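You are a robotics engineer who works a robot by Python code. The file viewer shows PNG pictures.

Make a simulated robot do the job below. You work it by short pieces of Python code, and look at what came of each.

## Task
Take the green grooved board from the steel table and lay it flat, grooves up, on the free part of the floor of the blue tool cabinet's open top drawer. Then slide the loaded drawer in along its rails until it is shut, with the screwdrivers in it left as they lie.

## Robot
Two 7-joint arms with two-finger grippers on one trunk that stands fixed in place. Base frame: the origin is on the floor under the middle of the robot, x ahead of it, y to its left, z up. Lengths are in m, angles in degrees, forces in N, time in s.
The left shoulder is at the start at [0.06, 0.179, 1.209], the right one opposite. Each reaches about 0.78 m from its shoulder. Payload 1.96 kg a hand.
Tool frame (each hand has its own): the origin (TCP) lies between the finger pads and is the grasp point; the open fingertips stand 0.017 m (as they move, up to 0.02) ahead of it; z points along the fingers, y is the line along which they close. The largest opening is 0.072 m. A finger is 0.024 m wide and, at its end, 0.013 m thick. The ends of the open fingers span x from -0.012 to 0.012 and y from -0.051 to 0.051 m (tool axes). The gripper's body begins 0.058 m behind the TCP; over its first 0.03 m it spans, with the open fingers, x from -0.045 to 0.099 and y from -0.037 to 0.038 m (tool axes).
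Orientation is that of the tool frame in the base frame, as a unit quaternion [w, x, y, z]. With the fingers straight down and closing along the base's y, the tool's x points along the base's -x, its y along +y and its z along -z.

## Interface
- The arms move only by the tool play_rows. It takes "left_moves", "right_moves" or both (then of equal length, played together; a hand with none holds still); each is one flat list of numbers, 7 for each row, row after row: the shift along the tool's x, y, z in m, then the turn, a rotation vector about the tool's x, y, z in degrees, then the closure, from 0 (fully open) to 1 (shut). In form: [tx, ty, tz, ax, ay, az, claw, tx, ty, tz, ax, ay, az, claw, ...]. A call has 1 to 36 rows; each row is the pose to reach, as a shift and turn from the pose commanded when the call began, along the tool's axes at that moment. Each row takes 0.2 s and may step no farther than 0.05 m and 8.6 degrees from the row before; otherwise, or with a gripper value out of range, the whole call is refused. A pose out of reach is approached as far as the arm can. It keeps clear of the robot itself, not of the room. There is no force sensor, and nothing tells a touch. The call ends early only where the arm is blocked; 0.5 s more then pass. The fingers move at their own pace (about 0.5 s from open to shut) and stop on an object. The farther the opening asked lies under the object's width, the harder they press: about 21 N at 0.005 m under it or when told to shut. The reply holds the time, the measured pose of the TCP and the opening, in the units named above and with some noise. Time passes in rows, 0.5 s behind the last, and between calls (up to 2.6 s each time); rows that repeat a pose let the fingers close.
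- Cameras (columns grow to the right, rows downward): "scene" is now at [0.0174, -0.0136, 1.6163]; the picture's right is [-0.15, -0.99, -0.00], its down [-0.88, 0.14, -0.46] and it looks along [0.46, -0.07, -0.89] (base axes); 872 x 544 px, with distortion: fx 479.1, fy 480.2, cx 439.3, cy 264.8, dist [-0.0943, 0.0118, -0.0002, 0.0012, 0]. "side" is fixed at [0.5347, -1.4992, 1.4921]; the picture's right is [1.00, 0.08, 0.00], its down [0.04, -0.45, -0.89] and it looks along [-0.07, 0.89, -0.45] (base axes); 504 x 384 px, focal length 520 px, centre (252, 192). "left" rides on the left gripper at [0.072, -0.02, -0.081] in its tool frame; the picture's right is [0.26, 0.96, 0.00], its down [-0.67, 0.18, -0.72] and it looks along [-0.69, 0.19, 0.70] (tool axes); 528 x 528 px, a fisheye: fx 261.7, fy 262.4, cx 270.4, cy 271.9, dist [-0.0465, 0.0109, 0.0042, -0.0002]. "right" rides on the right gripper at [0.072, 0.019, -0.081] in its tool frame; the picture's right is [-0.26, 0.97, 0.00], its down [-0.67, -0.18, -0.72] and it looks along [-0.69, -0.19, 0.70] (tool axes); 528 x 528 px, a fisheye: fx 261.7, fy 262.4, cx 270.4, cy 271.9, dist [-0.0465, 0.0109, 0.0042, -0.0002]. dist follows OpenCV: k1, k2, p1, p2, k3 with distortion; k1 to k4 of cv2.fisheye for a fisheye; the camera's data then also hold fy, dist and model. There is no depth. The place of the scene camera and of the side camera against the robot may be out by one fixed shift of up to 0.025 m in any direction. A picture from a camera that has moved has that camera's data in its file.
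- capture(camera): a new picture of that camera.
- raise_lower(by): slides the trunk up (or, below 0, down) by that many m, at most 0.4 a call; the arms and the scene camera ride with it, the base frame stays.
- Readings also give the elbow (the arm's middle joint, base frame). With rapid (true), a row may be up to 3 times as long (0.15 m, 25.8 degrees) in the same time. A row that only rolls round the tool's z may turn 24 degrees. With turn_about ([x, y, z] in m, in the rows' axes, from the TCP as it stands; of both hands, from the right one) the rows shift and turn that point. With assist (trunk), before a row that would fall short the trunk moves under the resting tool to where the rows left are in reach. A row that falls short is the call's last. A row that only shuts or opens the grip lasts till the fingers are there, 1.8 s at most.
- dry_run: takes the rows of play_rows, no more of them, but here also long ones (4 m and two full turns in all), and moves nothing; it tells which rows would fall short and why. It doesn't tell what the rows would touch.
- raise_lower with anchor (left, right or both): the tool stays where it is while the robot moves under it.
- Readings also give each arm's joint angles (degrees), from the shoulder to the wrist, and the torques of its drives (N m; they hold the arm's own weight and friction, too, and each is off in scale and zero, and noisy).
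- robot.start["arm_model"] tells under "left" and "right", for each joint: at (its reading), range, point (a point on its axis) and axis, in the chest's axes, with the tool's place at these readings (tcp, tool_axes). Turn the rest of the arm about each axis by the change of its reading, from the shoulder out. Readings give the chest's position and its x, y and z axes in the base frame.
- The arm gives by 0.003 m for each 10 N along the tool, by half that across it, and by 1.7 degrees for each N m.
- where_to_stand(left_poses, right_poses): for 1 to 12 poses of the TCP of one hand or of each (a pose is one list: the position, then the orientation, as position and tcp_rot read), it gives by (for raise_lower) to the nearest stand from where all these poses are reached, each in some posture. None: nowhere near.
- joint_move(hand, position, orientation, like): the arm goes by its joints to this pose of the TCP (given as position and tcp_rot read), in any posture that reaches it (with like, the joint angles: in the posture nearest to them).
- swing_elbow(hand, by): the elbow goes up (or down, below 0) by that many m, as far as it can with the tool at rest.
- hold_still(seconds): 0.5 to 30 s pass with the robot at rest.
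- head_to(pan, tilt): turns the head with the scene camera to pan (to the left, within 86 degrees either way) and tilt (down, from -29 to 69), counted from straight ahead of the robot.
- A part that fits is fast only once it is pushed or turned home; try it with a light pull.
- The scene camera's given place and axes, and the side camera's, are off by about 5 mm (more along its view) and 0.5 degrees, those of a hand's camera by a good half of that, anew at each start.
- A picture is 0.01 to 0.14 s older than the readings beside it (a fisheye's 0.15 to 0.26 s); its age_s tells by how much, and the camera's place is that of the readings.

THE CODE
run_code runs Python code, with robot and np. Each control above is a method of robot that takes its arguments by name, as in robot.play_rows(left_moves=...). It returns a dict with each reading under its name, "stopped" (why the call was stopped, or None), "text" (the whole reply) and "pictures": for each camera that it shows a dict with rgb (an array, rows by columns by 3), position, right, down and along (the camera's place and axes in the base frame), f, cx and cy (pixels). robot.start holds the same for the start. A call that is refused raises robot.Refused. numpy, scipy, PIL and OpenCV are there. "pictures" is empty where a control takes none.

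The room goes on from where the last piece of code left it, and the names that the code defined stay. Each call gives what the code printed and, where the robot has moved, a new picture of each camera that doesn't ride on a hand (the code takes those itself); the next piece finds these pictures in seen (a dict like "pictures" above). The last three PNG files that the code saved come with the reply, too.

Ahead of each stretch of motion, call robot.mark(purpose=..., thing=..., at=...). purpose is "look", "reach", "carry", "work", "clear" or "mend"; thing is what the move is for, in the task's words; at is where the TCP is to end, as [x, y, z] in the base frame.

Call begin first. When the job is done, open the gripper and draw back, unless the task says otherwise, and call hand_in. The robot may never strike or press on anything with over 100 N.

Request:
begin()

```text
The code runs in /workdir/runs/start0.
time_s: 0.0
left_position: [0.395, 0.0731, 1.1293]
left_tcp_rot: [-0.001, 0.001, 1.0, 0.001]
left_grip_width: 0.072
left_joint angles: [-14.6, 8.6, 2.8, 116.7, -0.4, 54.7, 17.5]
left_joint torques: [0.67, -12.11, 0.54, -4.28, -0.05, 0.0, -0.01]
left_elbow: [0.1324, 0.1565, 1.4693]
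right_position: [0.1891, -0.5028, 1.1168]
right_tcp_rot: [0.001, 0.0, 1.0, 0.0]
right_grip_width: 0.0721
right_joint angles: [62.8, 9.5, -5.9, 118.2, 1.3, 52.4, -69.5]
right_joint torques: [0.66, -8.48, -0.45, -5.36, -0.02, -0.08, -0.12]
right_elbow: [0.0913, -0.2501, 1.4695]
trunk travel left (down, up): [-0.754, 0.236]
chest position: [0.0013, -0.0018, 1.2076]
chest axes: [[1.0, 0.0, -0.0008], [0.0, 1.0, 0.001], [0.0008, -0.001, 1.0]]
head pan, tilt: [-8.9, 62.5]
at 0 s; pictures: scene, side
```

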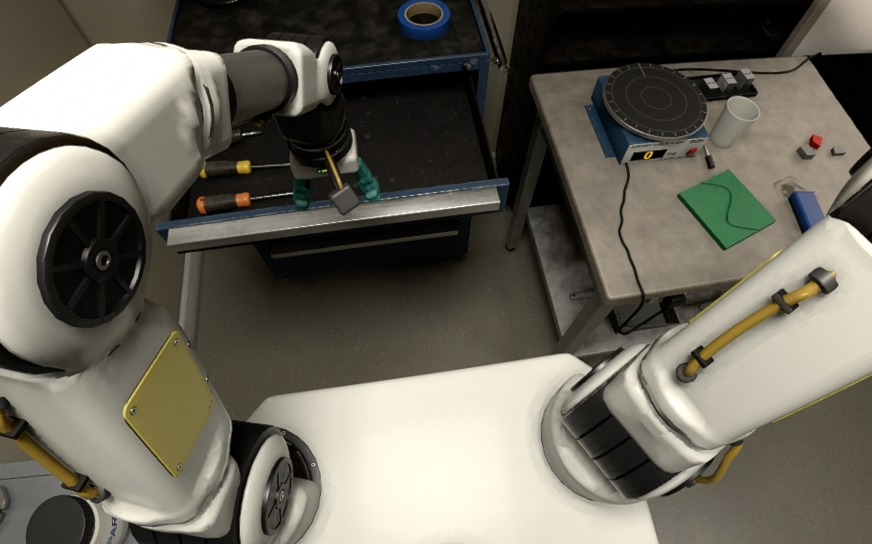

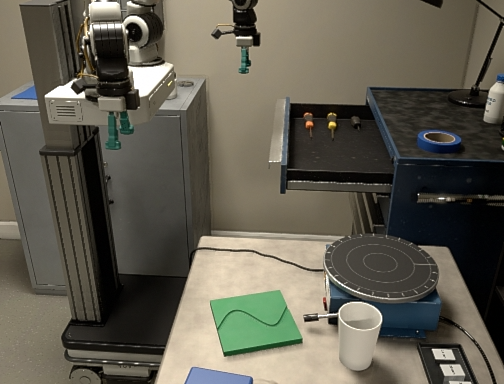

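```python
from PIL import Image
import cv2, json
S=robot.start
print(S.keys())
for k,v in S['pictures'].items():
    print(k,{a:b for a,b in v.items() if a!='rgb'})
print(S['arm_model'])
def save(p,name,scale=1,crop=None):
    im=Image.fromarray(p['rgb'] if isinstance(p,dict) else p)
    if crop: im=im.crop(crop)
    if scale!=1: im=im.resize((int(im.width*scale),int(im.height*scale)),Image.BICUBIC)
    im.save(name)
L0=robot.capture(camera='left'); R0=robot.capture(camera='right')
print(L0.keys())
L0=L0['pictures']['left']; R0=R0['pictures']['right']
print({a:b for a,b in L0.items() if a!='rgb'})
save(L0,'l.png',1.6); save(R0,'r.png',1.6)
save(S['pictures']['scene'],'s.png',2)
```

```text
dict_keys(['stopped', 'text', 'time_s', 'left_position', 'left_tcp_rot', 'left_grip_width', 'left_joint angles', 'left_joint torques', 'left_elbow', 'right_position', 'right_tcp_rot', 'right_grip_width', 'right_joint angles', 'right_joint torques', 'right_elbow', 'trunk travel left (down, up)', 'chest position', 'chest axes', 'head pan, tilt', 'pictures', 'arm_model'])
scene {'position': array([ 0.0174, -0.0136,  1.6163]), 'right': array([-1.550e-01, -9.879e-01, -9.000e-04]), 'down': array([-0.8763,  0.1379, -0.4616]), 'along': array([ 0.4561, -0.0708, -0.8871]), 'f': 479.1, 'cx': 439.3, 'cy': 264.8, 'fy': 480.2, 'dist': array([-0.0943,  0.0118, -0.0002,  0.0012,  0.    ]), 'model': 'radial', 'age_s': 0.024}
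right {'position': array([ 0.1175, -0.4841,  1.1982]), 'right': array([0.2605, 0.9654, 0.0011]), 'down': array([ 0.6746, -0.1828,  0.7153]), 'along': array([ 0.6908, -0.1856, -0.6989]), 'f': 261.7, 'cx': 270.4, 'cy': 271.9, 'fy': 262.4, 'dist': array([-0.0465,  0.0109,  0.0042, -0.0002]), 'model': 'fisheye', 'age_s': 0.233}
left {'position': array([0.3228, 0.0528, 1.2106]), 'right': array([-2.611e-01,  9.653e-01, -8.000e-04]), 'down': array([0.6747, 0.1831, 0.715 ]), 'along': array([ 0.6903,  0.1861, -0.6991]), 'f': 261.7, 'cx': 270.4, 'cy': 271.9, 'fy': 262.4, 'dist': array([-0.0465,  0.0109,  0.0042, -0.0002]), 'model': 'fisheye', 'age_s': 0.188}
side {'position': array([ 0.5347, -1.4992,  1.4921]), 'right': array([0.9967, 0.0813, 0.    ]), 'down': array([ 0.0368, -0.4505, -0.892 ]), 'along': array([-0.0725,  0.889 , -0.452 ]), 'f': 520.2, 'cx': 252.0, 'cy': 192.0, 'age_s': 0.021}
{'left': {'at': [-14.59, 8.56, 2.79, 116.7, -0.4, 54.73, 17.51], 'range': [[-129.0, 129.0], [-18.0, 155.0], [-147.0, 147.0], [2.0, 147.0], [-164.0, 164.0], [-115.0, 55.0], [-172.0, 172.0]], 'point': [[0.0591, 0.1797, -0.0997], [0.059, 0.1798, 0.0003], [0.0706, 0.1769, 0.0803], [0.1303, 0.1597, 0.2621], [0.2273, 0.1292, 0.2326], [0.3931, 0.0763, 0.11], [0.3932, 0.0761, 0.04]], 'axis': [[-0.0008, 0.001, 1.0], [0.252, 0.9677, -0.0008], [-0.1432, 0.0365, -0.989], [0.2983, 0.9545, -0.008], [-0.7787, 0.2482, 0.5763], [0.3021, 0.9533, -0.0023], [-0.0006, 0.0026, 1.0]], 'slides': [False, False, False, False, False, False, False], 'tcp': [0.3932, 0.0758, -0.078], 'tool_axes': [[-1.0, 0.0013, -0.0006], [0.0013, 1.0, -0.0026], [0.0006, -0.0026, -1.0]]}, 'right': {'at': [62.84, 9.47, -5.91, 118.2, 1.26, 52.37, -69.45], 'range': [[-129.0, 129.0], [-18.0, 155.0], [-147.0, 147.0], [2.0, 147.0], [-164.0, 164.0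], [-115.0, 55.0], [-172.0, 172.0]], 'point': [[0.0591, -0.1774, -0.0994], [0.059, -0.1773, 0.0006], [0.065, -0.1891, 0.0805], [0.0914, -0.2483, 0.2613], [0.1274, -0.3421, 0.2277], [0.1868, -0.5001, 0.098], [0.1869, -0.5002, 0.028]], 'axis': [[0.0008, -0.001, -1.0], [0.8898, 0.4564, 0.0003], [0.0743, -0.1454, 0.9866], [0.9314, 0.3637, -0.0165], [0.279, -0.7422, -0.6093], [0.9363, 0.3512, 0.0009], [0.0014, -0.0013, -1.0]], 'slides': [False, False, False, False, False, False, False], 'tcp': [0.1871, -0.5004, -0.09], 'tool_axes': [[-1.0, -0.0003, -0.0014], [-0.0003, 1.0, -0.0013], [0.0014, -0.0013, -1.0]]}}
dict_keys(['stopped', 'text', 'taken', 'pictures'])
{'position': array([0.3228, 0.0528, 1.2106]), 'right': array([-2.611e-01,  9.653e-01, -8.000e-04]), 'down': array([0.6747, 0.1831, 0.715 ]), 'along': array([ 0.6903,  0.1861, -0.6991]), 'f': 261.7, 'cx': 270.4, 'cy': 271.9, 'fy': 262.4, 'dist': array([-0.0465,  0.0109,  0.0042, -0.0002]), 'model': 'fisheye', 'age_s': 0.188}
at 0 s; pictures: l.png, r.png, s.png
```

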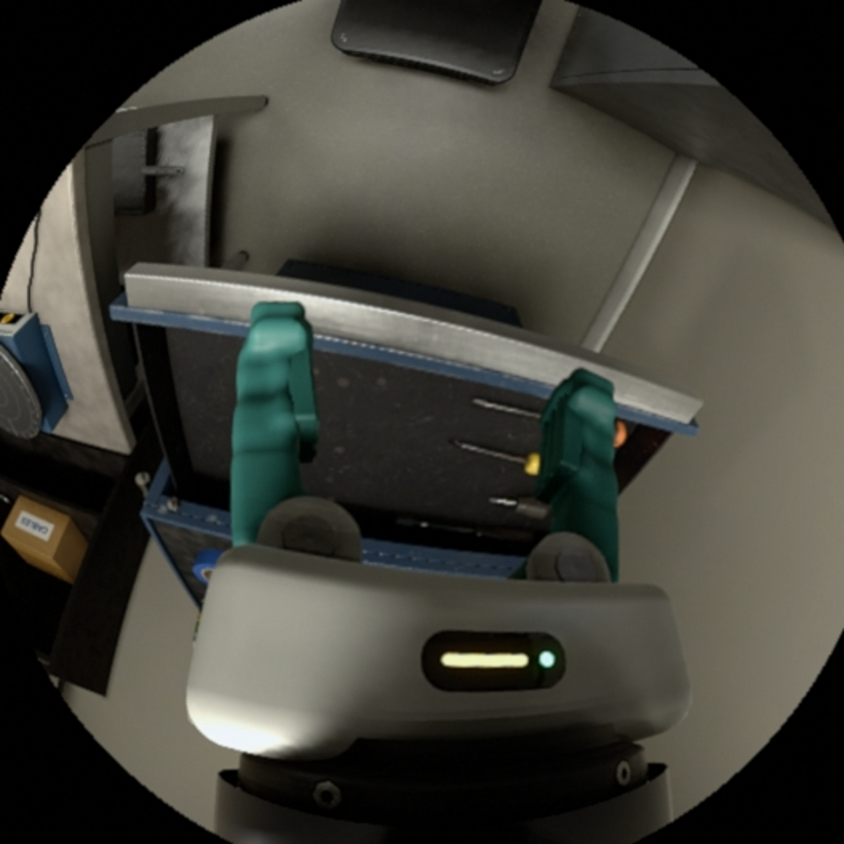

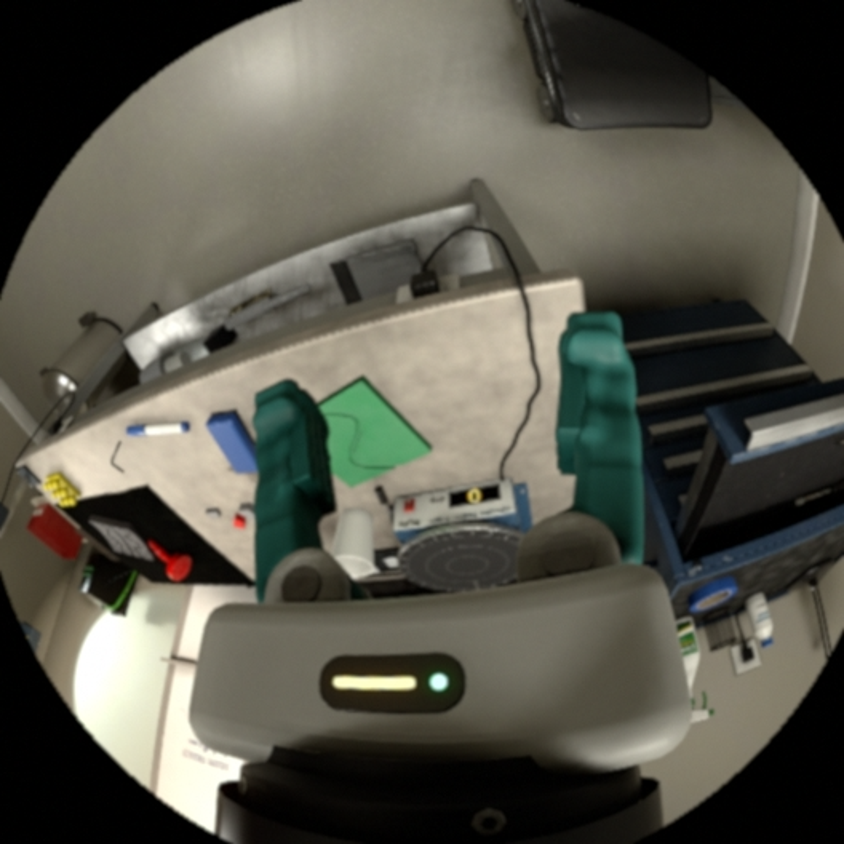

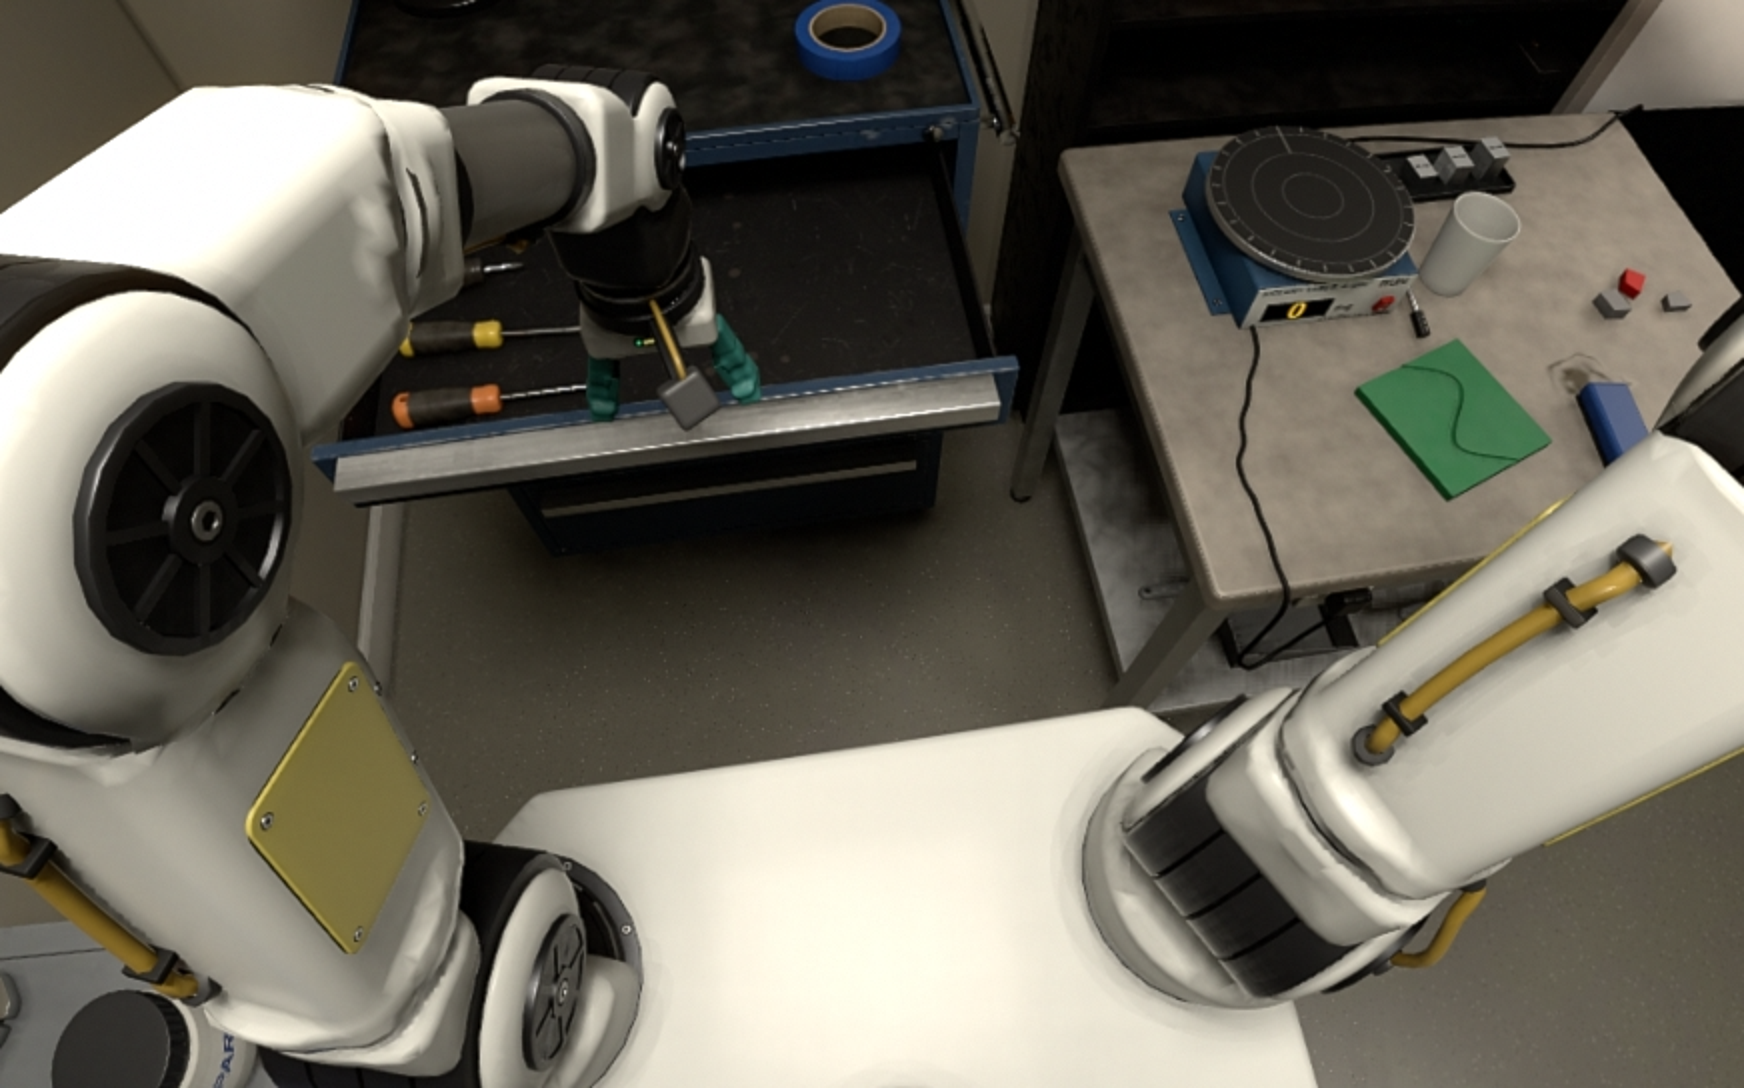

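```python
sc=S['pictures']['scene']; sd=S['pictures']['side']
save(sc,'a.png',6,(660,150,820,270))
save(sd,'b.png',6,(170,230,350,384))
save(R0,'c.png',7,(160,210,290,330))
```

```text
at 0 s; pictures: a.png, b.png, c.png
```

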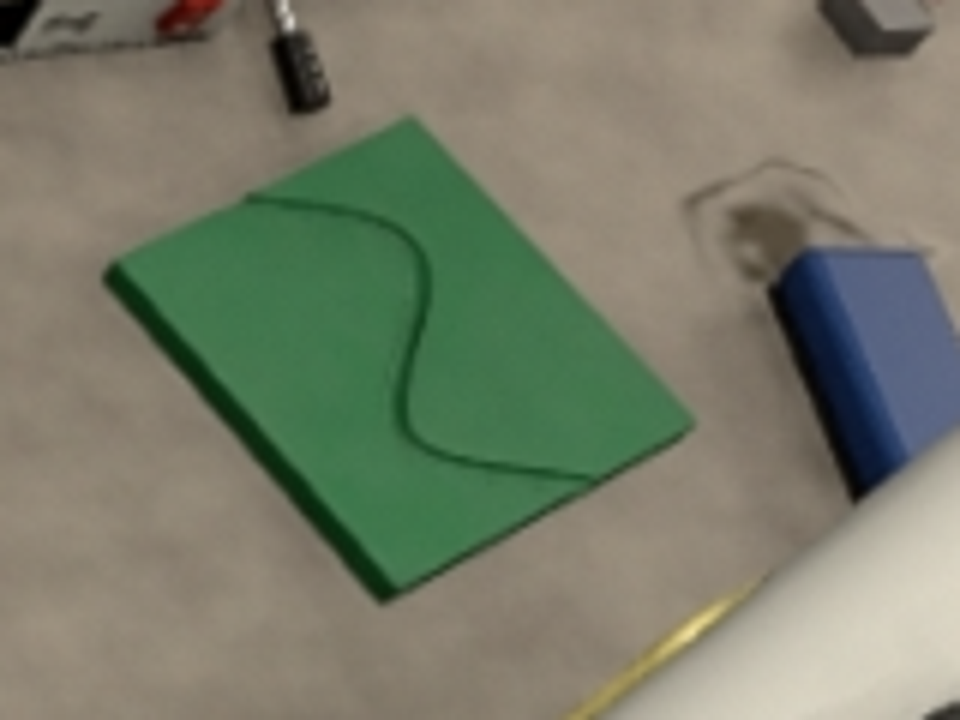

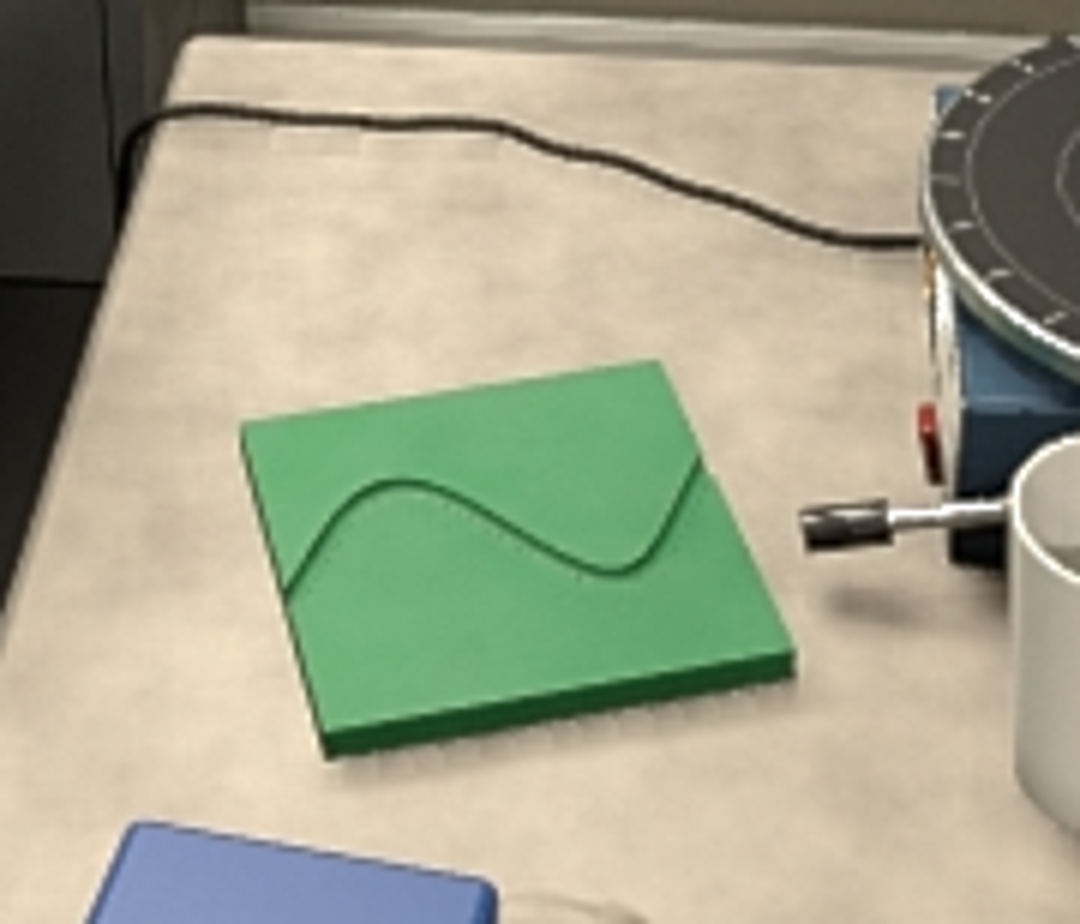

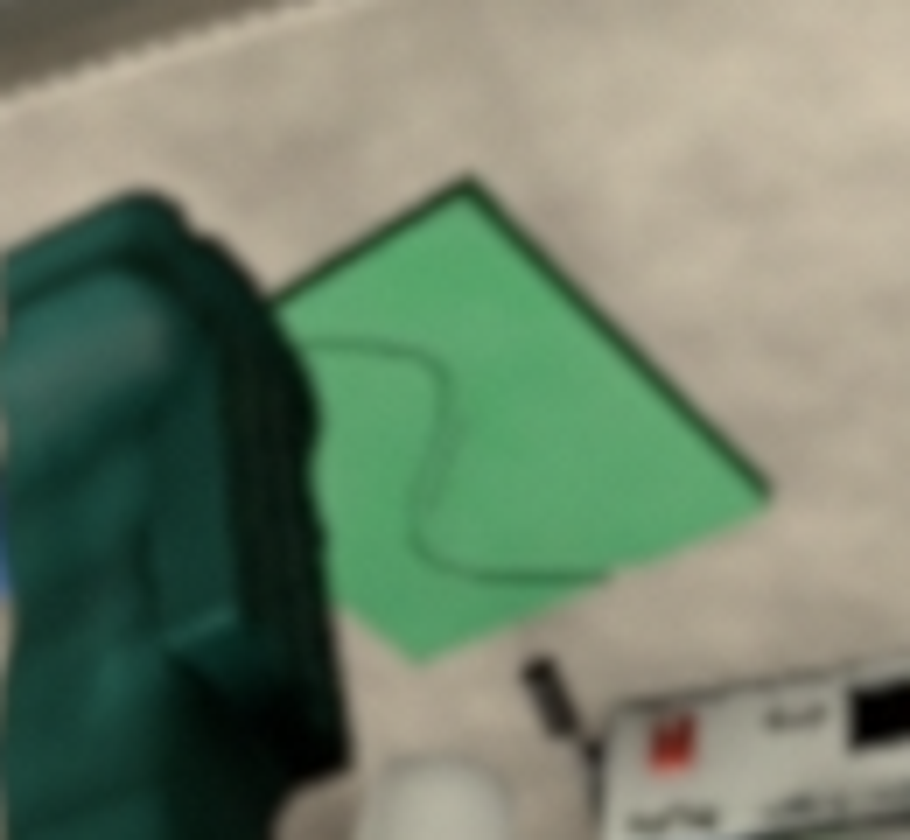

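```python
from scipy.spatial.transform import Rotation as Rot
np.set_printoptions(precision=4,suppress=True)
def Kd(p):
    K=np.array([[p['f'],0,p['cx']],[0,p.get('fy',p['f']),p['cy']],[0,0,1.]])
    return K,np.array(p.get('dist',np.zeros(5)),float)
def Rc(p): return np.array([p['right'],p['down'],p['along']]).T
def ray(p,uv):
    K,d=Kd(p); pt=np.array([[uv]],float)
    if p.get('model')=='fisheye':
        x=(uv[0]-K[0,2])/K[0,0]; y=(uv[1]-K[1,2])/K[1,1]; td=np.hypot(x,y); t=td
        for i in range(30):
            f=t*(1+d[0]*t**2+d[1]*t**4+d[2]*t**6+d[3]*t**8)-td
            t-=f/(1+3*d[0]*t**2+5*d[1]*t**4+7*d[2]*t**6+9*d[3]*t**8)
        v=np.array([x/td*np.sin(t),y/td*np.sin(t),np.cos(t)])
    else:
        n=cv2.undistortPointsIter(pt,K,d,None,None,(3,50,1e-9))[0,0]; v=np.array([n[0],n[1],1])
    v=Rc(p)@v
    return np.array(p['position'],float),v/np.linalg.norm(v)
def proj(p,X):
    K,d=Kd(p); X=np.atleast_2d(X); c=(X-p['position'])@Rc(p)
    if p.get('model')=='fisheye':
        r=np.hypot(c[:,0],c[:,1]); t=np.arctan2(r,c[:,2]); td=t*(1+d[0]*t**2+d[1]*t**4+d[2]*t**6+d[3]*t**8)
        return np.c_[K[0,0]*td*c[:,0]/r+K[0,2],K[1,1]*td*c[:,1]/r+K[1,2]]
    return cv2.projectPoints(c,np.zeros(3),np.zeros(3),K,d)[0][:,0]
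def onz(p,uv,z):
    o,v=ray(p,uv); return o+v*(z-o[2])/v[2]
def tri(obs):
    A=np.zeros((3,3));b=np.zeros(3);rs=[]
    for p,uv in obs:
        o,v=ray(p,uv);M=np.eye(3)-np.outer(v,v);A+=M;b+=M@o;rs.append((o,M))
    X=np.linalg.solve(A,b)
    return X,[round(float(np.linalg.norm(M@(X-o))),4) for o,M in rs]
def cr(x,y,s,c): return (c[0]+x/s-0.5,c[1]+y/s-0.5)
A=lambda x,y:cr(x,y,6,(660,150)); B=lambda x,y:cr(x,y,6,(170,230)); C=lambda x,y:cr(x,y,7,(160,210))
cor={'farleft':[(sc,A(117,263)),(sd,B(659,360)),(R0,C(766,503))],
'farright':[(sc,A(412,116)),(sd,B(794,650)),(R0,C(420,665))],
'nearright':[(sc,A(696,422)),(sd,B(327,734))],
'nearleft':[(sc,A(397,590)),(sd,B(243,425)),(R0,C(466,198))]}
for k,o in cor.items():
    print(k,tri(o),tri(o[:2]), tri([o[0],o[-1]]),tri([o[1],o[-1]]) if len(o)>2 else '')
save(sc,'a.png',4,(420,30,680,340))
save(sd,'b.png',5,(250,70,440,250))
save(L0,'c.png',2.6,(40,130,480,380))
```

```text
farleft (array([ 0.5223, -0.6016,  0.8101]), [0.0026, 0.0046, 0.0065]) (array([ 0.5209, -0.6052,  0.8083]), [0.001, 0.001]) (array([ 0.5117, -0.593 ,  0.8257]), [0.0006, 0.0006]) (array([ 0.5236, -0.6   ,  0.8087]), [0.0053, 0.0053])
farright (array([ 0.5707, -0.7427,  0.8094]), [0.0029, 0.006, 0.0084]) (array([ 0.5685, -0.7466,  0.8072]), [0.0014, 0.0014]) (array([ 0.5536, -0.725 ,  0.8317]), [0.0003, 0.0003]) (array([ 0.5723, -0.7414,  0.8084]), [0.0071, 0.0071])
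nearright (array([ 0.4276, -0.7934,  0.8061]), [0.0015, 0.0015]) (array([ 0.4276, -0.7934,  0.8061]), [0.0015, 0.0015]) (array([ 0.4276, -0.7934,  0.8061]), [0.0015, 0.0015]) 
nearleft (array([ 0.3827, -0.6481,  0.8089]), [0.0021, 0.0059, 0.0078]) (array([ 0.3802, -0.6513,  0.8071]), [0.0017, 0.0017]) (array([ 0.3735, -0.6348,  0.83  ]), [0.002, 0.002]) (array([ 0.3838, -0.6472,  0.8082]), [0.0068, 0.0068])
at 0 s; pictures: a.png, b.png, c.png
```

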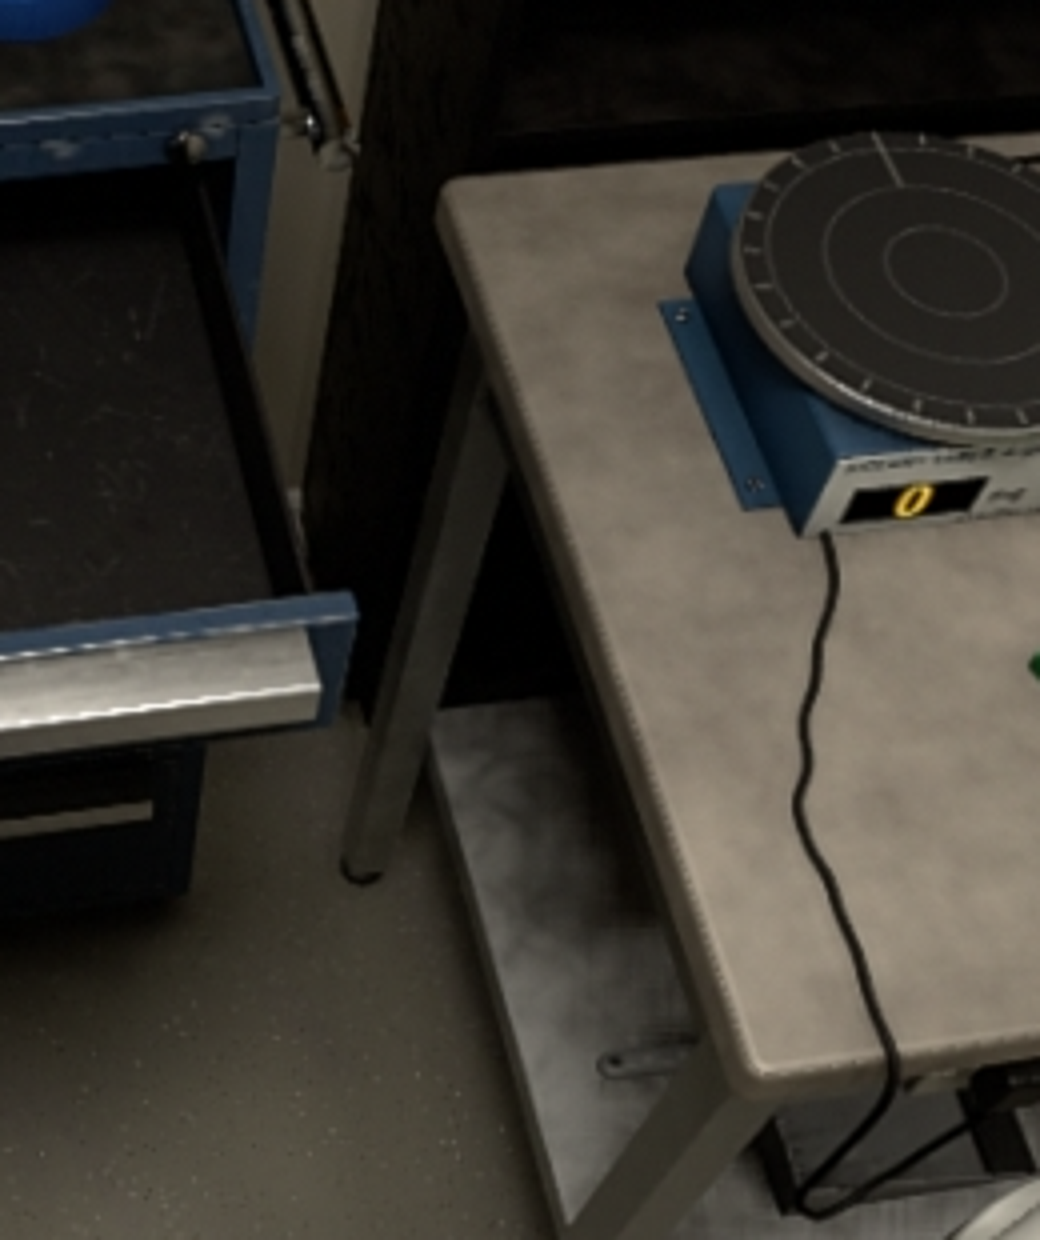

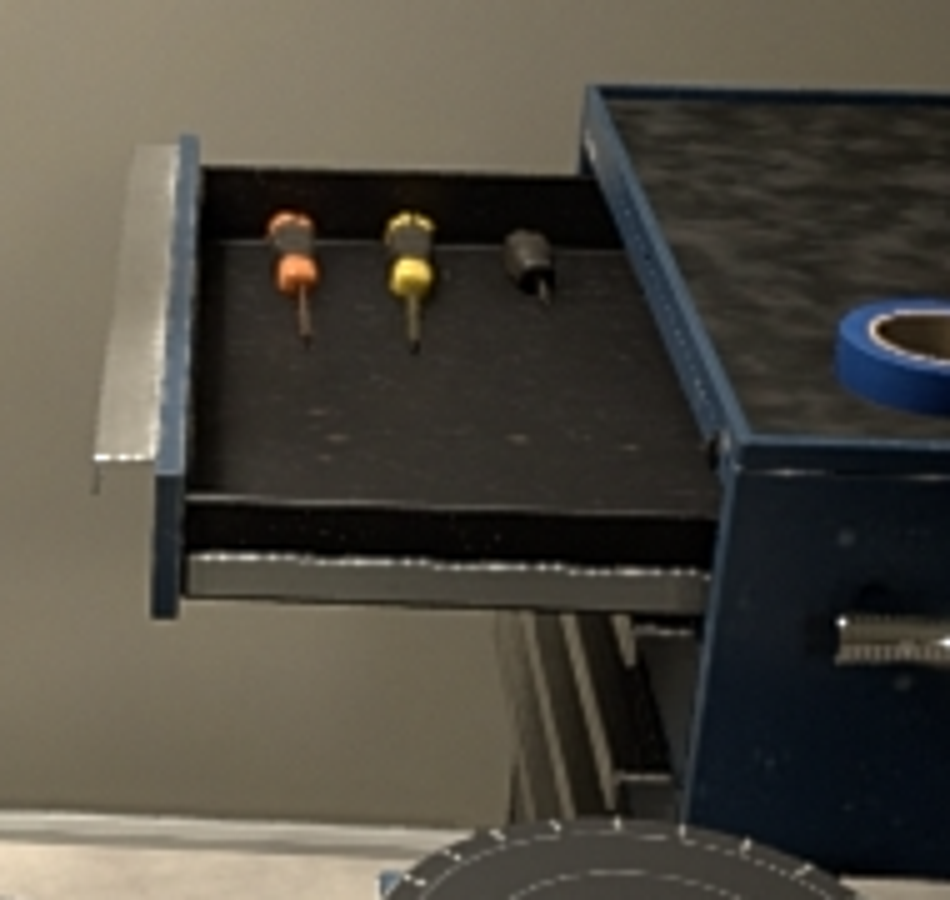

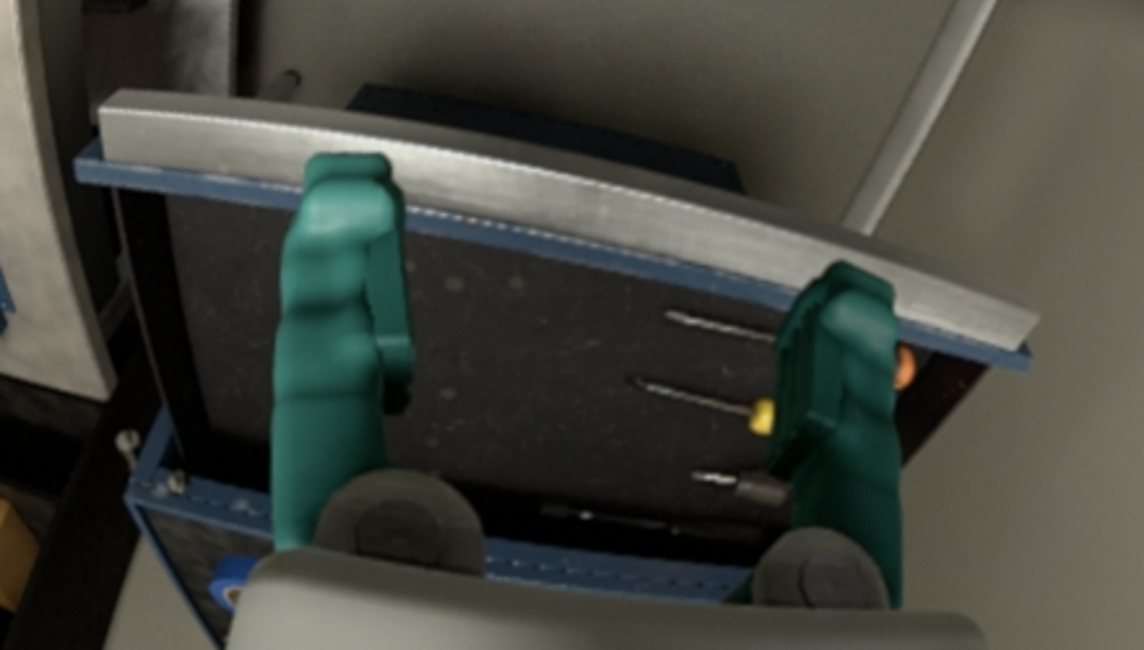

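```python
def overlay(p,pts,name,scale,crop,lines=()):
    im=np.array(Image.fromarray(p['rgb']).crop(crop).resize((int((crop[2]-crop[0])*scale),int((crop[3]-crop[1])*scale)),Image.BICUBIC))
    f=lambda u:(int(round((u[0]+.5-crop[0])*scale)),int(round((u[1]+.5-crop[1])*scale)))
    if len(pts):
        for u in proj(p,np.array(pts)): cv2.circle(im,f(u),3,(255,0,0),1)
    for ln in lines:
        ln=np.array(ln,float)
        for a,b in zip(ln[:-1],ln[1:]):
            us=proj(p,np.linspace(a,b,12))
            for u,v in zip(us[:-1],us[1:]): cv2.line(im,f(u),f(v),(255,0,255),1)
    Image.fromarray(im).save(name)
def RQ(q): return Rot.from_quat([q[1],q[2],q[3],q[0]])
def tips(pos,q,w=0.072):
    R=RQ(q).as_matrix()
    return [np.array(pos)+R@np.array([x,y*s,0.017]) for s in(1,-1) for x in(-.012,.012) for y in (w/2,w/2+.014)]
lt=tips(S['left_position'],S['left_tcp_rot']); rt=tips(S['right_position'],S['right_tcp_rot'])
overlay(sc,lt,'a.png',8,(270,130,400,230))
overlay(sd,lt+rt,'b.png',6,(80,20,280,170))
overlay(L0,lt,'c.png',3,(120,150,420,380))
```

```text
at 0 s; pictures: a.png, b.png, c.png
```

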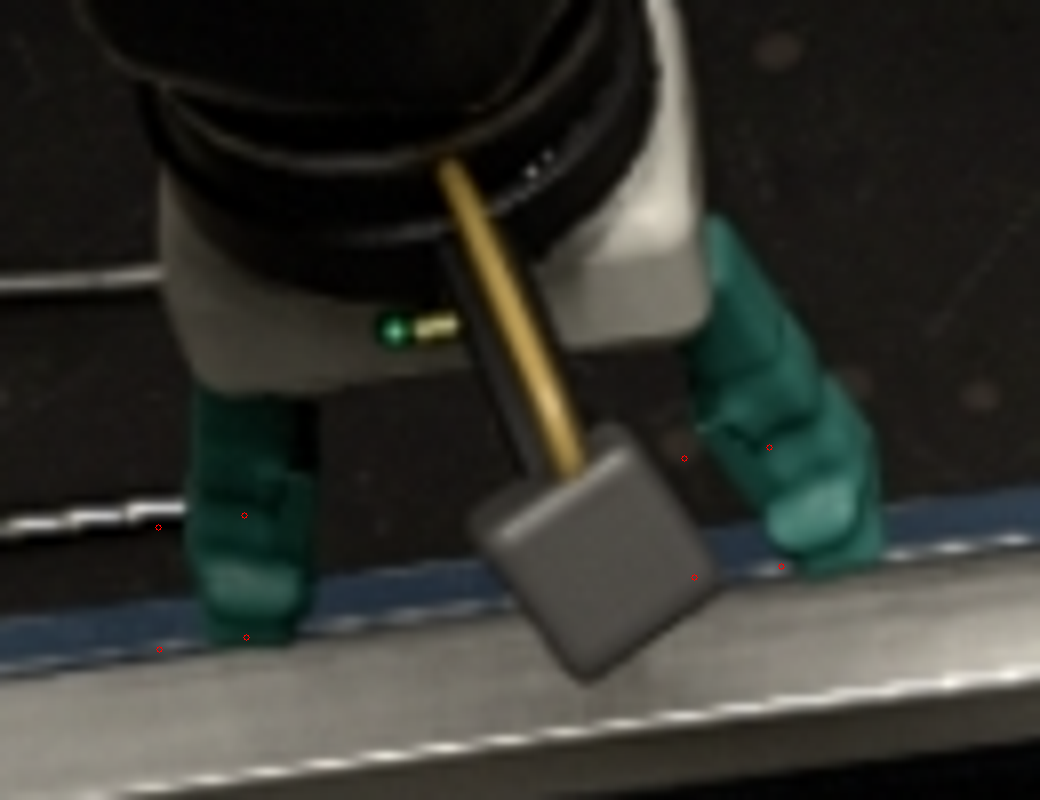

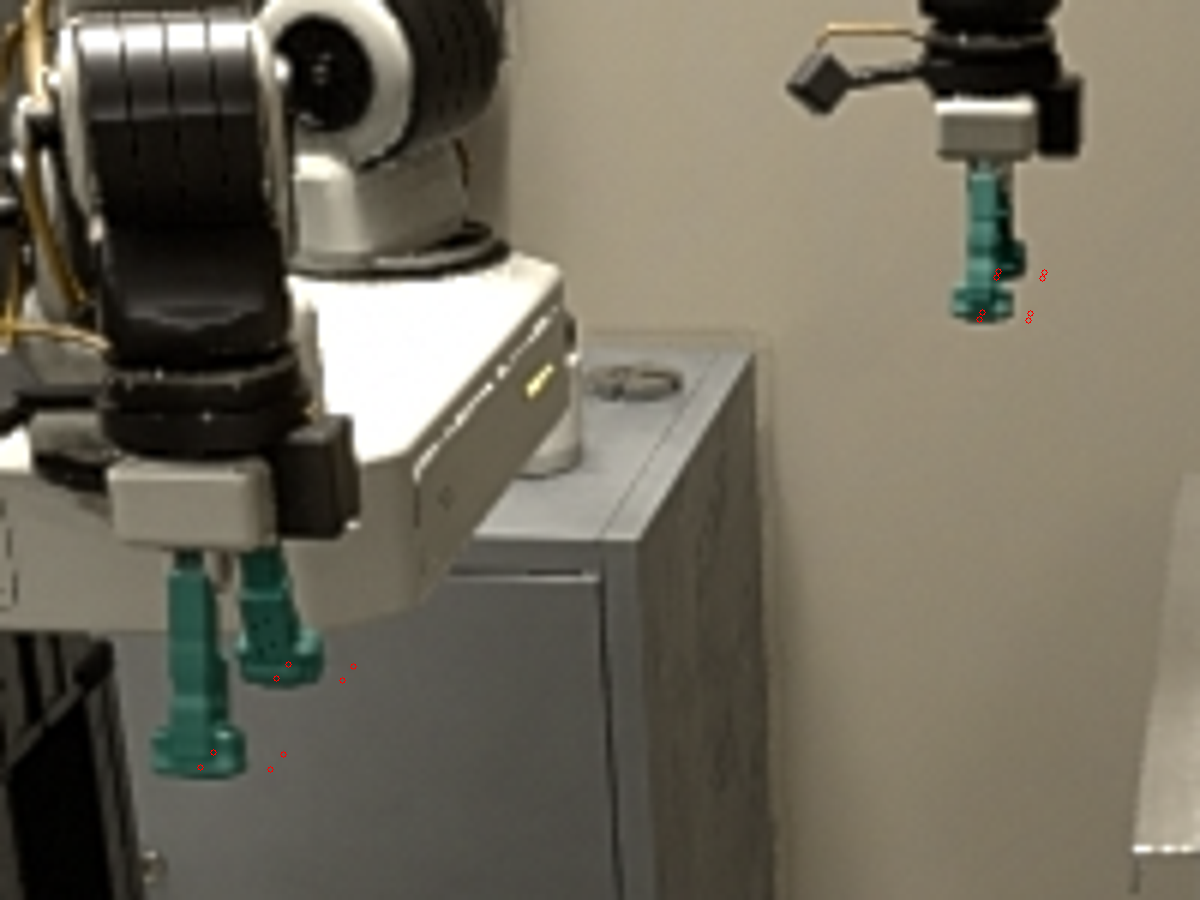

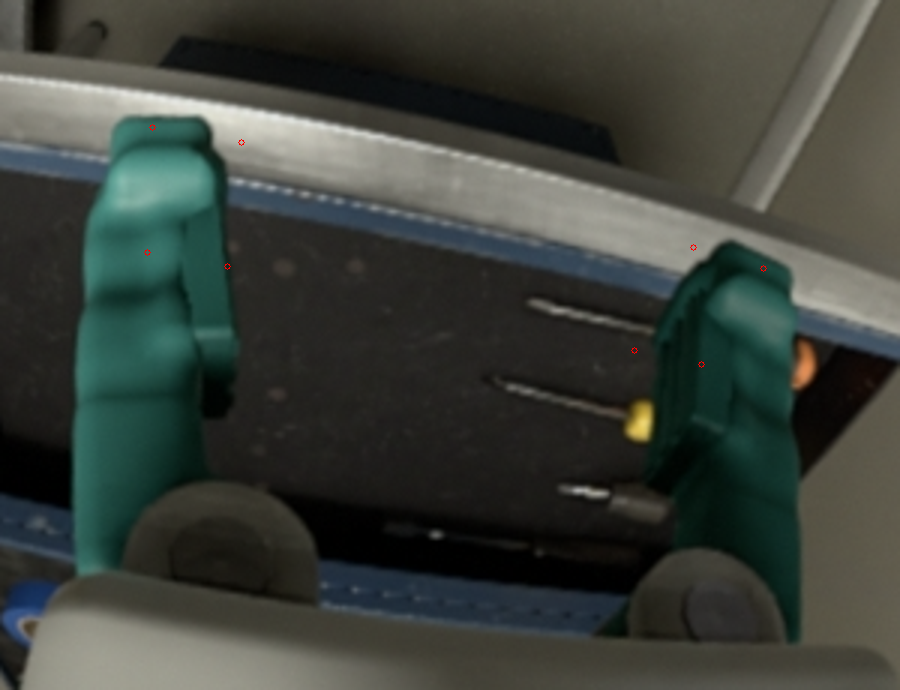

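```python
from scipy.optimize import least_squares
A4=lambda x,y:cr(x,y,4,(420,30)); B5=lambda x,y:cr(x,y,5,(250,70)); C26=lambda x,y:cr(x,y,2.6,(40,130)); S2=lambda x,y:cr(x,y,2,(0,0)); F16=lambda x,y:cr(x,y,1.6,(0,0))
A8=lambda x,y:cr(x,y,8,(270,130)); B6=lambda x,y:cr(x,y,6,(80,20)); C3=lambda x,y:cr(x,y,3,(120,150))
cams={'sc':sc,'sd':sd,'L0':L0,'R0':R0}
obs={
'bFL':[('sc',A(117,263)),('sd',B(659,360)),('R0',C(766,503))],
'bFR':[('sc',A(412,116)),('sd',B(794,650)),('R0',C(420,665))],
'bNR':[('sc',A(696,422)),('sd',B(327,734))],
'bNL':[('sc',A(397,590)),('sd',B(243,425)),('R0',C(466,198))],
'bNLb':[('sc',A(384,604)),('R0',C(468,176))],
'g1':[('sc',A(248,198)),('sd',B(702,462)),('R0',C(612,577))],
'g2':[('sc',A(598,480)),('sd',B(287,597))],
'pRf':[('sc',A4(357,617)),('sd',B5(157,474)),('L0',C26(76,160)),('R0',F16(729,456))],
'pRb':[('sc',A4(352,592)),('sd',B5(183,474)),('L0',C26(77,180))],
'pRbot':[('sc',A4(333,724)),('sd',B5(152,617))],
'pLf':[('sc',S2(313,459)),('sd',B5(182,135)),('L0',C26(1031,355))],
'hRf':[('sc',A4(320,686)),('sd',B5(95,458)),('L0',C26(99,109))],
'hRb':[('sc',A4(305,626)),('sd',B5(158,459)),('L0',C26(104,158))],
'hLf':[('sc',S2(334,490)),('sd',B5(135,145)),('L0',C26(1040,317))],
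'cabR':[('sc',A4(277,93)),('sd',B5(735,437)),('L0',C26(127,497))],
'tipO':[('sd',B5(306,346)),('L0',C3(528,302))],
'tipY':[('sd',B5(414,352)),('L0',C3(485,378))],
'tipK':[('sd',B5(547,303)),('L0',C3(560,488)),('sc',S2(524,265))],
'spot1':[('sd',B5(337,438)),('L0',C3(284,268)),('sc',A8(981,395))],
'spot2':[('sd',B5(516,438)),('L0',C3(276,394)),('sc',A8(778,50))],
'tabC':[('sc',A4(755,1075)),('sd',B(192,38)),('R0',F16(582,279))],
}
def tp(side,s,x=0,y=0.047,z=0.017):
    return np.array(S[side+'_position'])+RQ(S[side+'_tcp_rot']).apply([x,s*y,z])
known=[('sd',B6(198,772),tp('right',-1)),('sd',B6(281,680),tp('right',1)),('sd',B6(982,318),tp('left',-1)),('sd',B6(997,274),tp('left',1)),
('sc',A8(252,640),tp('left',1,0.012)),('sc',A8(842,570),tp('left',-1,0.012))]
def adj(p,dp,dr):
    q=dict(p); R=Rot.from_rotvec(dr).as_matrix()
    q['position']=p['position']+dp
    for k in('right','down','along'): q[k]=R@p[k]
    return q
def camset(x):
    sh=x[:3]
    o={}
    o['sc']=adj(sc,sh+x[3:6],x[6:9]); o['sd']=adj(sd,sh+x[9:12],x[12:15])
    o['L0']=adj(L0,x[15:18],x[18:21]); o['R0']=adj(R0,x[21:24],x[24:27])
    return o
names=list(obs)
def res(x):
    c=camset(x); r=[x[:3]/0.015,x[3:6]/0.004,x[6:9]/np.radians(.4),x[9:12]/0.004,x[12:15]/np.radians(.4),x[15:18]/0.002,x[18:21]/np.radians(.3),x[21:24]/0.002,x[24:27]/np.radians(.3)]
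    P=x[27:].reshape(-1,3)
    for n,X in zip(names,P):
        for cn,uv in obs[n]: r.append((proj(c[cn],X)[0]-uv)/0.6)
    for cn,uv,X in known: r.append((proj(c[cn],X)[0]-uv)/1.2)
    return np.concatenate(r)
x0=np.r_[np.zeros(27),np.concatenate([tri([(cams[c],u) for c,u in obs[n]])[0] for n in names])]
sol=least_squares(res,x0,loss='soft_l1')
x=sol.x; print(x[:27].reshape(-1,3)); CS=camset(x); PT=dict(zip(names,x[27:].reshape(-1,3)))
for n in names: print(n,PT[n],[np.round(proj(CS[c],PT[n])[0]-u,1) for c,u in obs[n]])
for cn,uv,X in known: print(cn,proj(CS[cn],X)[0]-uv)
for a,b in [('bFL','bFR'),('bFR','bNR'),('bNR','bNL'),('bNL','bFL')]:
    d=PT[b]-PT[a]; print(a,b,np.linalg.norm(d),np.degrees(np.arctan2(d[1],d[0])))
```

```text
[[ 0.0042  0.0124  0.0014]
 [-0.0009  0.0001 -0.0009]
 [-0.0046  0.002   0.0051]
 [ 0.0012  0.0006  0.001 ]
 [-0.0027 -0.0029 -0.0026]
 [ 0.0018  0.0009  0.0002]
 [ 0.0053 -0.0003  0.0014]
 [-0.001   0.0004 -0.0002]
 [ 0.0044  0.0014  0.001 ]]
bFL [ 0.5288 -0.5955  0.8082] [array([-0.1, -0.2]), array([-0.4,  0.3]), array([0.2, 0.2])]
bFR [ 0.5768 -0.7366  0.8083] [array([ 0.1, -0. ]), array([ 0.2, -0.2]), array([-0.2, -0.3])]
bNR [ 0.4356 -0.784   0.8076] [array([0. , 0.1]), array([ 0.1, -0. ])]
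bNL [ 0.3884 -0.6421  0.808 ] [array([ 0.1, -0.3]), array([-0.,  0.]), array([ 0. , -0.2])]
bNLb [ 0.3882 -0.6427  0.7983] [array([ 0.1, -0.2]), array([ 0. , -0.2])]
g1 [ 0.5462 -0.6531  0.8118] [array([-0. ,  0.2]), array([ 0.1, -0.1]), array([-0.1,  0.1])]
g2 [ 0.4161 -0.7308  0.8124] [array([0., 0.]), array([ 0., -0.])]
pRf [ 0.5189 -0.2058  0.9242] [array([ 0.2, -0.1]), array([0.2, 0.6]), array([-0., -0.]), array([ 1., -0.])]
pRb [ 0.5316 -0.2058  0.9263] [array([ 0.1, -0.2]), array([-0.2,  0.1]), array([ 0.1, -0. ])]
pRbot [ 0.5182 -0.2047  0.8392] [array([0. , 0.1]), array([ 0.1, -0.1])]
pLf [0.5187 0.4237 0.9233] [array([0.3, 0.3]), array([0. , 0.6]), array([0.3, 1.3])]
hRf [ 0.4843 -0.1813  0.9238] [array([0.1, 0.2]), array([ 0.2, -0.2]), array([0.1, 0. ])]
hRb [ 0.5167 -0.1818  0.9242] [array([0.4, 0.2]), array([-0.6, -0. ]), array([0.3, 0.6])]
hLf [0.4841 0.4007 0.9238] [array([-0. , -0.1]), array([-0., -0.]), array([ 0. , -0.1])]
cabR [ 0.8162 -0.2255  0.9674] [array([-0.1,  0.4]), array([ 0.3, -0.2]), array([-0.2,  0.1])]
tipO [0.611  0.1802 0.8541] [array([ 0.3, -0.2]), array([-0. , -0.2])]
tipY [0.6825 0.1747 0.8534] [array([-0.,  0.]), array([0., 0.])]
tipK [0.7799 0.2647 0.8588] [array([-0.1, -0.1]), array([-0.3, -0.3]), array([-0.3, -0.2])]
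spot1 [0.626  0.0321 0.8485] [array([-0.2,  0.2]), array([-0.5, -0.6]), array([-16. ,  -0.8])]
spot2 [0.7392 0.0413 0.85  ] [array([ 0.1, -0.1]), array([0.3, 0.1]), array([0.5, 0.2])]
tabC [ 0.3243 -0.3723  0.7944] [array([-0.5,  0.2]), array([-0.3, -0.3]), array([-0.5,  0.4])]
sd [0.2155 0.6018]
sd [ 0.2175 -0.6399]
sd [-0.2569  0.2163]
sd [ 0.166  -0.0822]
sc [-0.1062  0.2136]
sc [-0.4996 -0.218 ]
bFL bFR 0.149052964836987 -71.23861652651357
bFR bNR 0.14888390197323556 -161.45809437043204
bNR bNL 0.14958383891842458 108.41975090287713
bNL bFL 0.14799327313207286 18.336250007455558
at 0 s; pictures: none, as the robot has not moved
```

```python
c_sc,c_sd,c_R0,c_L0=CS['sc'],CS['sd'],CS['R0'],CS['L0']
print('knob tip',tri([(c_sc,A(308,105)),(c_sd,B(805,530)),(c_R0,C(537,664))]))
print('knob base',tri([(c_sc,A(290,35)),(c_sd,B(890,522)),(c_R0,C(567,732))]))
print('blue far-left top',tri([(c_sc,A(808,250)),(c_sd,B(492,882))]))
print('blue near-left top',tri([(c_sd,B(135,823)),(c_R0,F16(235,414))]))
print('board bottom corners',tri([(c_sc,A(103,278)),(c_R0,C(773,488))]))
for z in(0.795,0.798): print('side bottom',onz(c_sd,B(328,758),z),onz(c_sd,B(794,677),z))
print('table edge sc',[onz(c_sc,u,0.796) for u in [A4(770,1075),A4(1035,1035),S2(1480,558)]])
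print('table edge sd',[onz(c_sd,u,0.796) for u in [B(178,65),B(100,310),B(5,640)]])
print('table edge R0',[onz(c_R0,F16(*u),0.796) for u in [(560,280),(450,297),(350,326),(250,361),(150,405)]])
print('cable',[onz(c_sc,A4(*u),0.799) for u in [(828,540),(833,600),(800,800),(860,960),(893,1060)]])
print('turntable disc front',onz(c_sd,(323.5,260),0.89),onz(c_sc,A4(985,440),0.89))
AM=S['arm_model']
def fk(side,q,chest):
    m=AM[side]; R=np.eye(3); t=np.zeros(3); pts=[]
    for i in range(7):
        a=np.array(m['axis'][i]); p=np.array(m['point'][i]); pts.append(R@p+t+chest)
        Ri=Rot.from_rotvec(a/np.linalg.norm(a)*np.radians(q[i]-m['at'][i])).as_matrix()
        t=R@(p-Ri@p)+t; R=R@Ri
    return R@np.array(m['tcp'])+t+chest, R@np.array(m['tool_axes']).T, np.array(pts)
def ik(side,p,R,chest,q0,w=0.002):
    rg=np.array(AM[side]['range']); q0=np.array(q0,float)
    def f(q):
        P,RR,_=fk(side,q,chest)
        return np.r_[(P-p)*100,Rot.from_matrix(RR@R.T).as_rotvec()*20,(q-q0)*w]
    s=least_squares(f,np.clip(q0,rg[:,0]+.1,rg[:,1]-.1),bounds=(rg[:,0],rg[:,1]))
    return s.x,np.linalg.norm(s.fun[:3])/100,np.degrees(np.linalg.norm(s.fun[3:6])/20)
Rdown=np.diag([-1.,1,-1])
def ori(head,tilt,roll=0):
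    return (Rot.from_euler('z',head,degrees=True)*Rot.from_euler('y',-tilt,degrees=True)).as_matrix()@Rdown@Rot.from_euler('z',roll,degrees=True).as_matrix()
def quat(R):
    q=Rot.from_matrix(R).as_quat(); return [float(q[3]),float(q[0]),float(q[1]),float(q[2])]
print(ori(-45,30),ori(0,90,90),ori(0,90,-90))
ch=np.array([0.0013,-0.0018,1.0])
print('drag',ik('right',np.array([0.475,-0.68,0.829]),ori(-48,30),ch,[45,75,0,30,0,45,0]))
print('drag end',ik('right',np.array([0.35,-0.63,0.829]),ori(-66,30),ch,[45,75,0,30,0,45,0]))
for roll in(90,-90):
  for j5 in(90,-90):
    print('pinch',roll,ik('right',np.array([0.295,-0.64,0.803]),ori(0,90,roll),ch,[80,70,0,60,j5,-80,0]))
save(R0,'c.png',4,(100,110,380,290))
```

```text
knob tip (array([ 0.5799, -0.6909,  0.8163]), [0.001, 0.0005, 0.0013])
knob base (array([ 0.6076, -0.6914,  0.8238]), [0.0002, 0.0012, 0.0013])
blue far-left top (array([ 0.4911, -0.8513,  0.822 ]), [0.0002, 0.0002])
blue near-left top (array([ 0.3846, -0.8309,  0.8138]), [0.0013, 0.0013])
board bottom corners (array([ 0.5271, -0.5928,  0.8024]), [0.0008, 0.0008])
side bottom [ 0.4352 -0.7811  0.795 ] [ 0.5771 -0.7347  0.795 ]
side bottom [ 0.4357 -0.7842  0.798 ] [ 0.5769 -0.738   0.798 ]
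table edge sc [array([ 0.3228, -0.3797,  0.796 ]), array([ 0.3227, -0.5161,  0.796 ]), array([ 0.3232, -0.6503,  0.796 ])]
table edge sd [array([ 0.3236, -0.3976,  0.796 ]), array([ 0.3233, -0.5661,  0.796 ]), array([ 0.3263, -0.7397,  0.796 ])]
table edge R0 [array([ 0.32  , -0.3968,  0.796 ]), array([ 0.3149, -0.5168,  0.796 ]), array([ 0.319 , -0.6326,  0.796 ]), array([ 0.3235, -0.7742,  0.796 ]), array([ 0.3332, -0.988 ,  0.796 ])]
cable [array([ 0.6243, -0.513 ,  0.799 ]), array([ 0.5843, -0.5017,  0.799 ]), array([ 0.4652, -0.4416,  0.799 ]), array([ 0.3733, -0.4417,  0.799 ]), array([ 0.3199, -0.4399,  0.799 ])]
turntable disc front [ 0.6175 -0.5968  0.89  ] [ 0.6092 -0.5611  0.89  ]
[[-0.6124  0.7071  0.3536]
 [ 0.6124  0.7071 -0.3536]
 [-0.5    -0.     -0.866 ]] [[-0.  0.  1.]
 [ 1.  0.  0.]
 [-0.  1. -0.]] [[-0. -0.  1.]
 [-1.  0.  0.]
 [-0. -1. -0.]]
drag (array([51.2131, 63.6488,  0.9543, 50.8758,  1.1201, 35.6088, -3.7534]), np.float64(7.74824508241475e-06), np.float64(0.0021218626312844626))
drag end (array([ 46.2612,  39.7918, -11.6655,  95.7795,   4.1978,  15.7136,
         8.9267]), np.float64(1.1842533683238238e-05), np.float64(0.003694227927274201))
pinch 90 (array([  53.8349,   85.1305,  -45.3803,   75.6337,  -40.6302, -112.0827,
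        134.8786]), np.float64(7.4088490381481345e-06), np.float64(0.0063139835263774325))
pinch 90 (array([ 86.428 ,  72.4046,   3.0861,  75.6273, -87.7583, -85.071 ,
       121.847 ]), np.float64(8.235031175225025e-06), np.float64(0.004729121949148236))
pinch -90 (array([129.    , 116.7289,  84.9157,  75.2004, 164.    , -51.1438,
       -14.1289]), np.float64(0.00060434180383865), np.float64(0.13909900875348777))
pinch -90 (array([ 85.0066,  72.3855,   1.0848,  75.5804, -86.0657, -86.2548,
       -58.0661]), np.float64(6.817047783054744e-06), np.float64(0.0027339361493887602))
at 0 s; pictures: c.png
```

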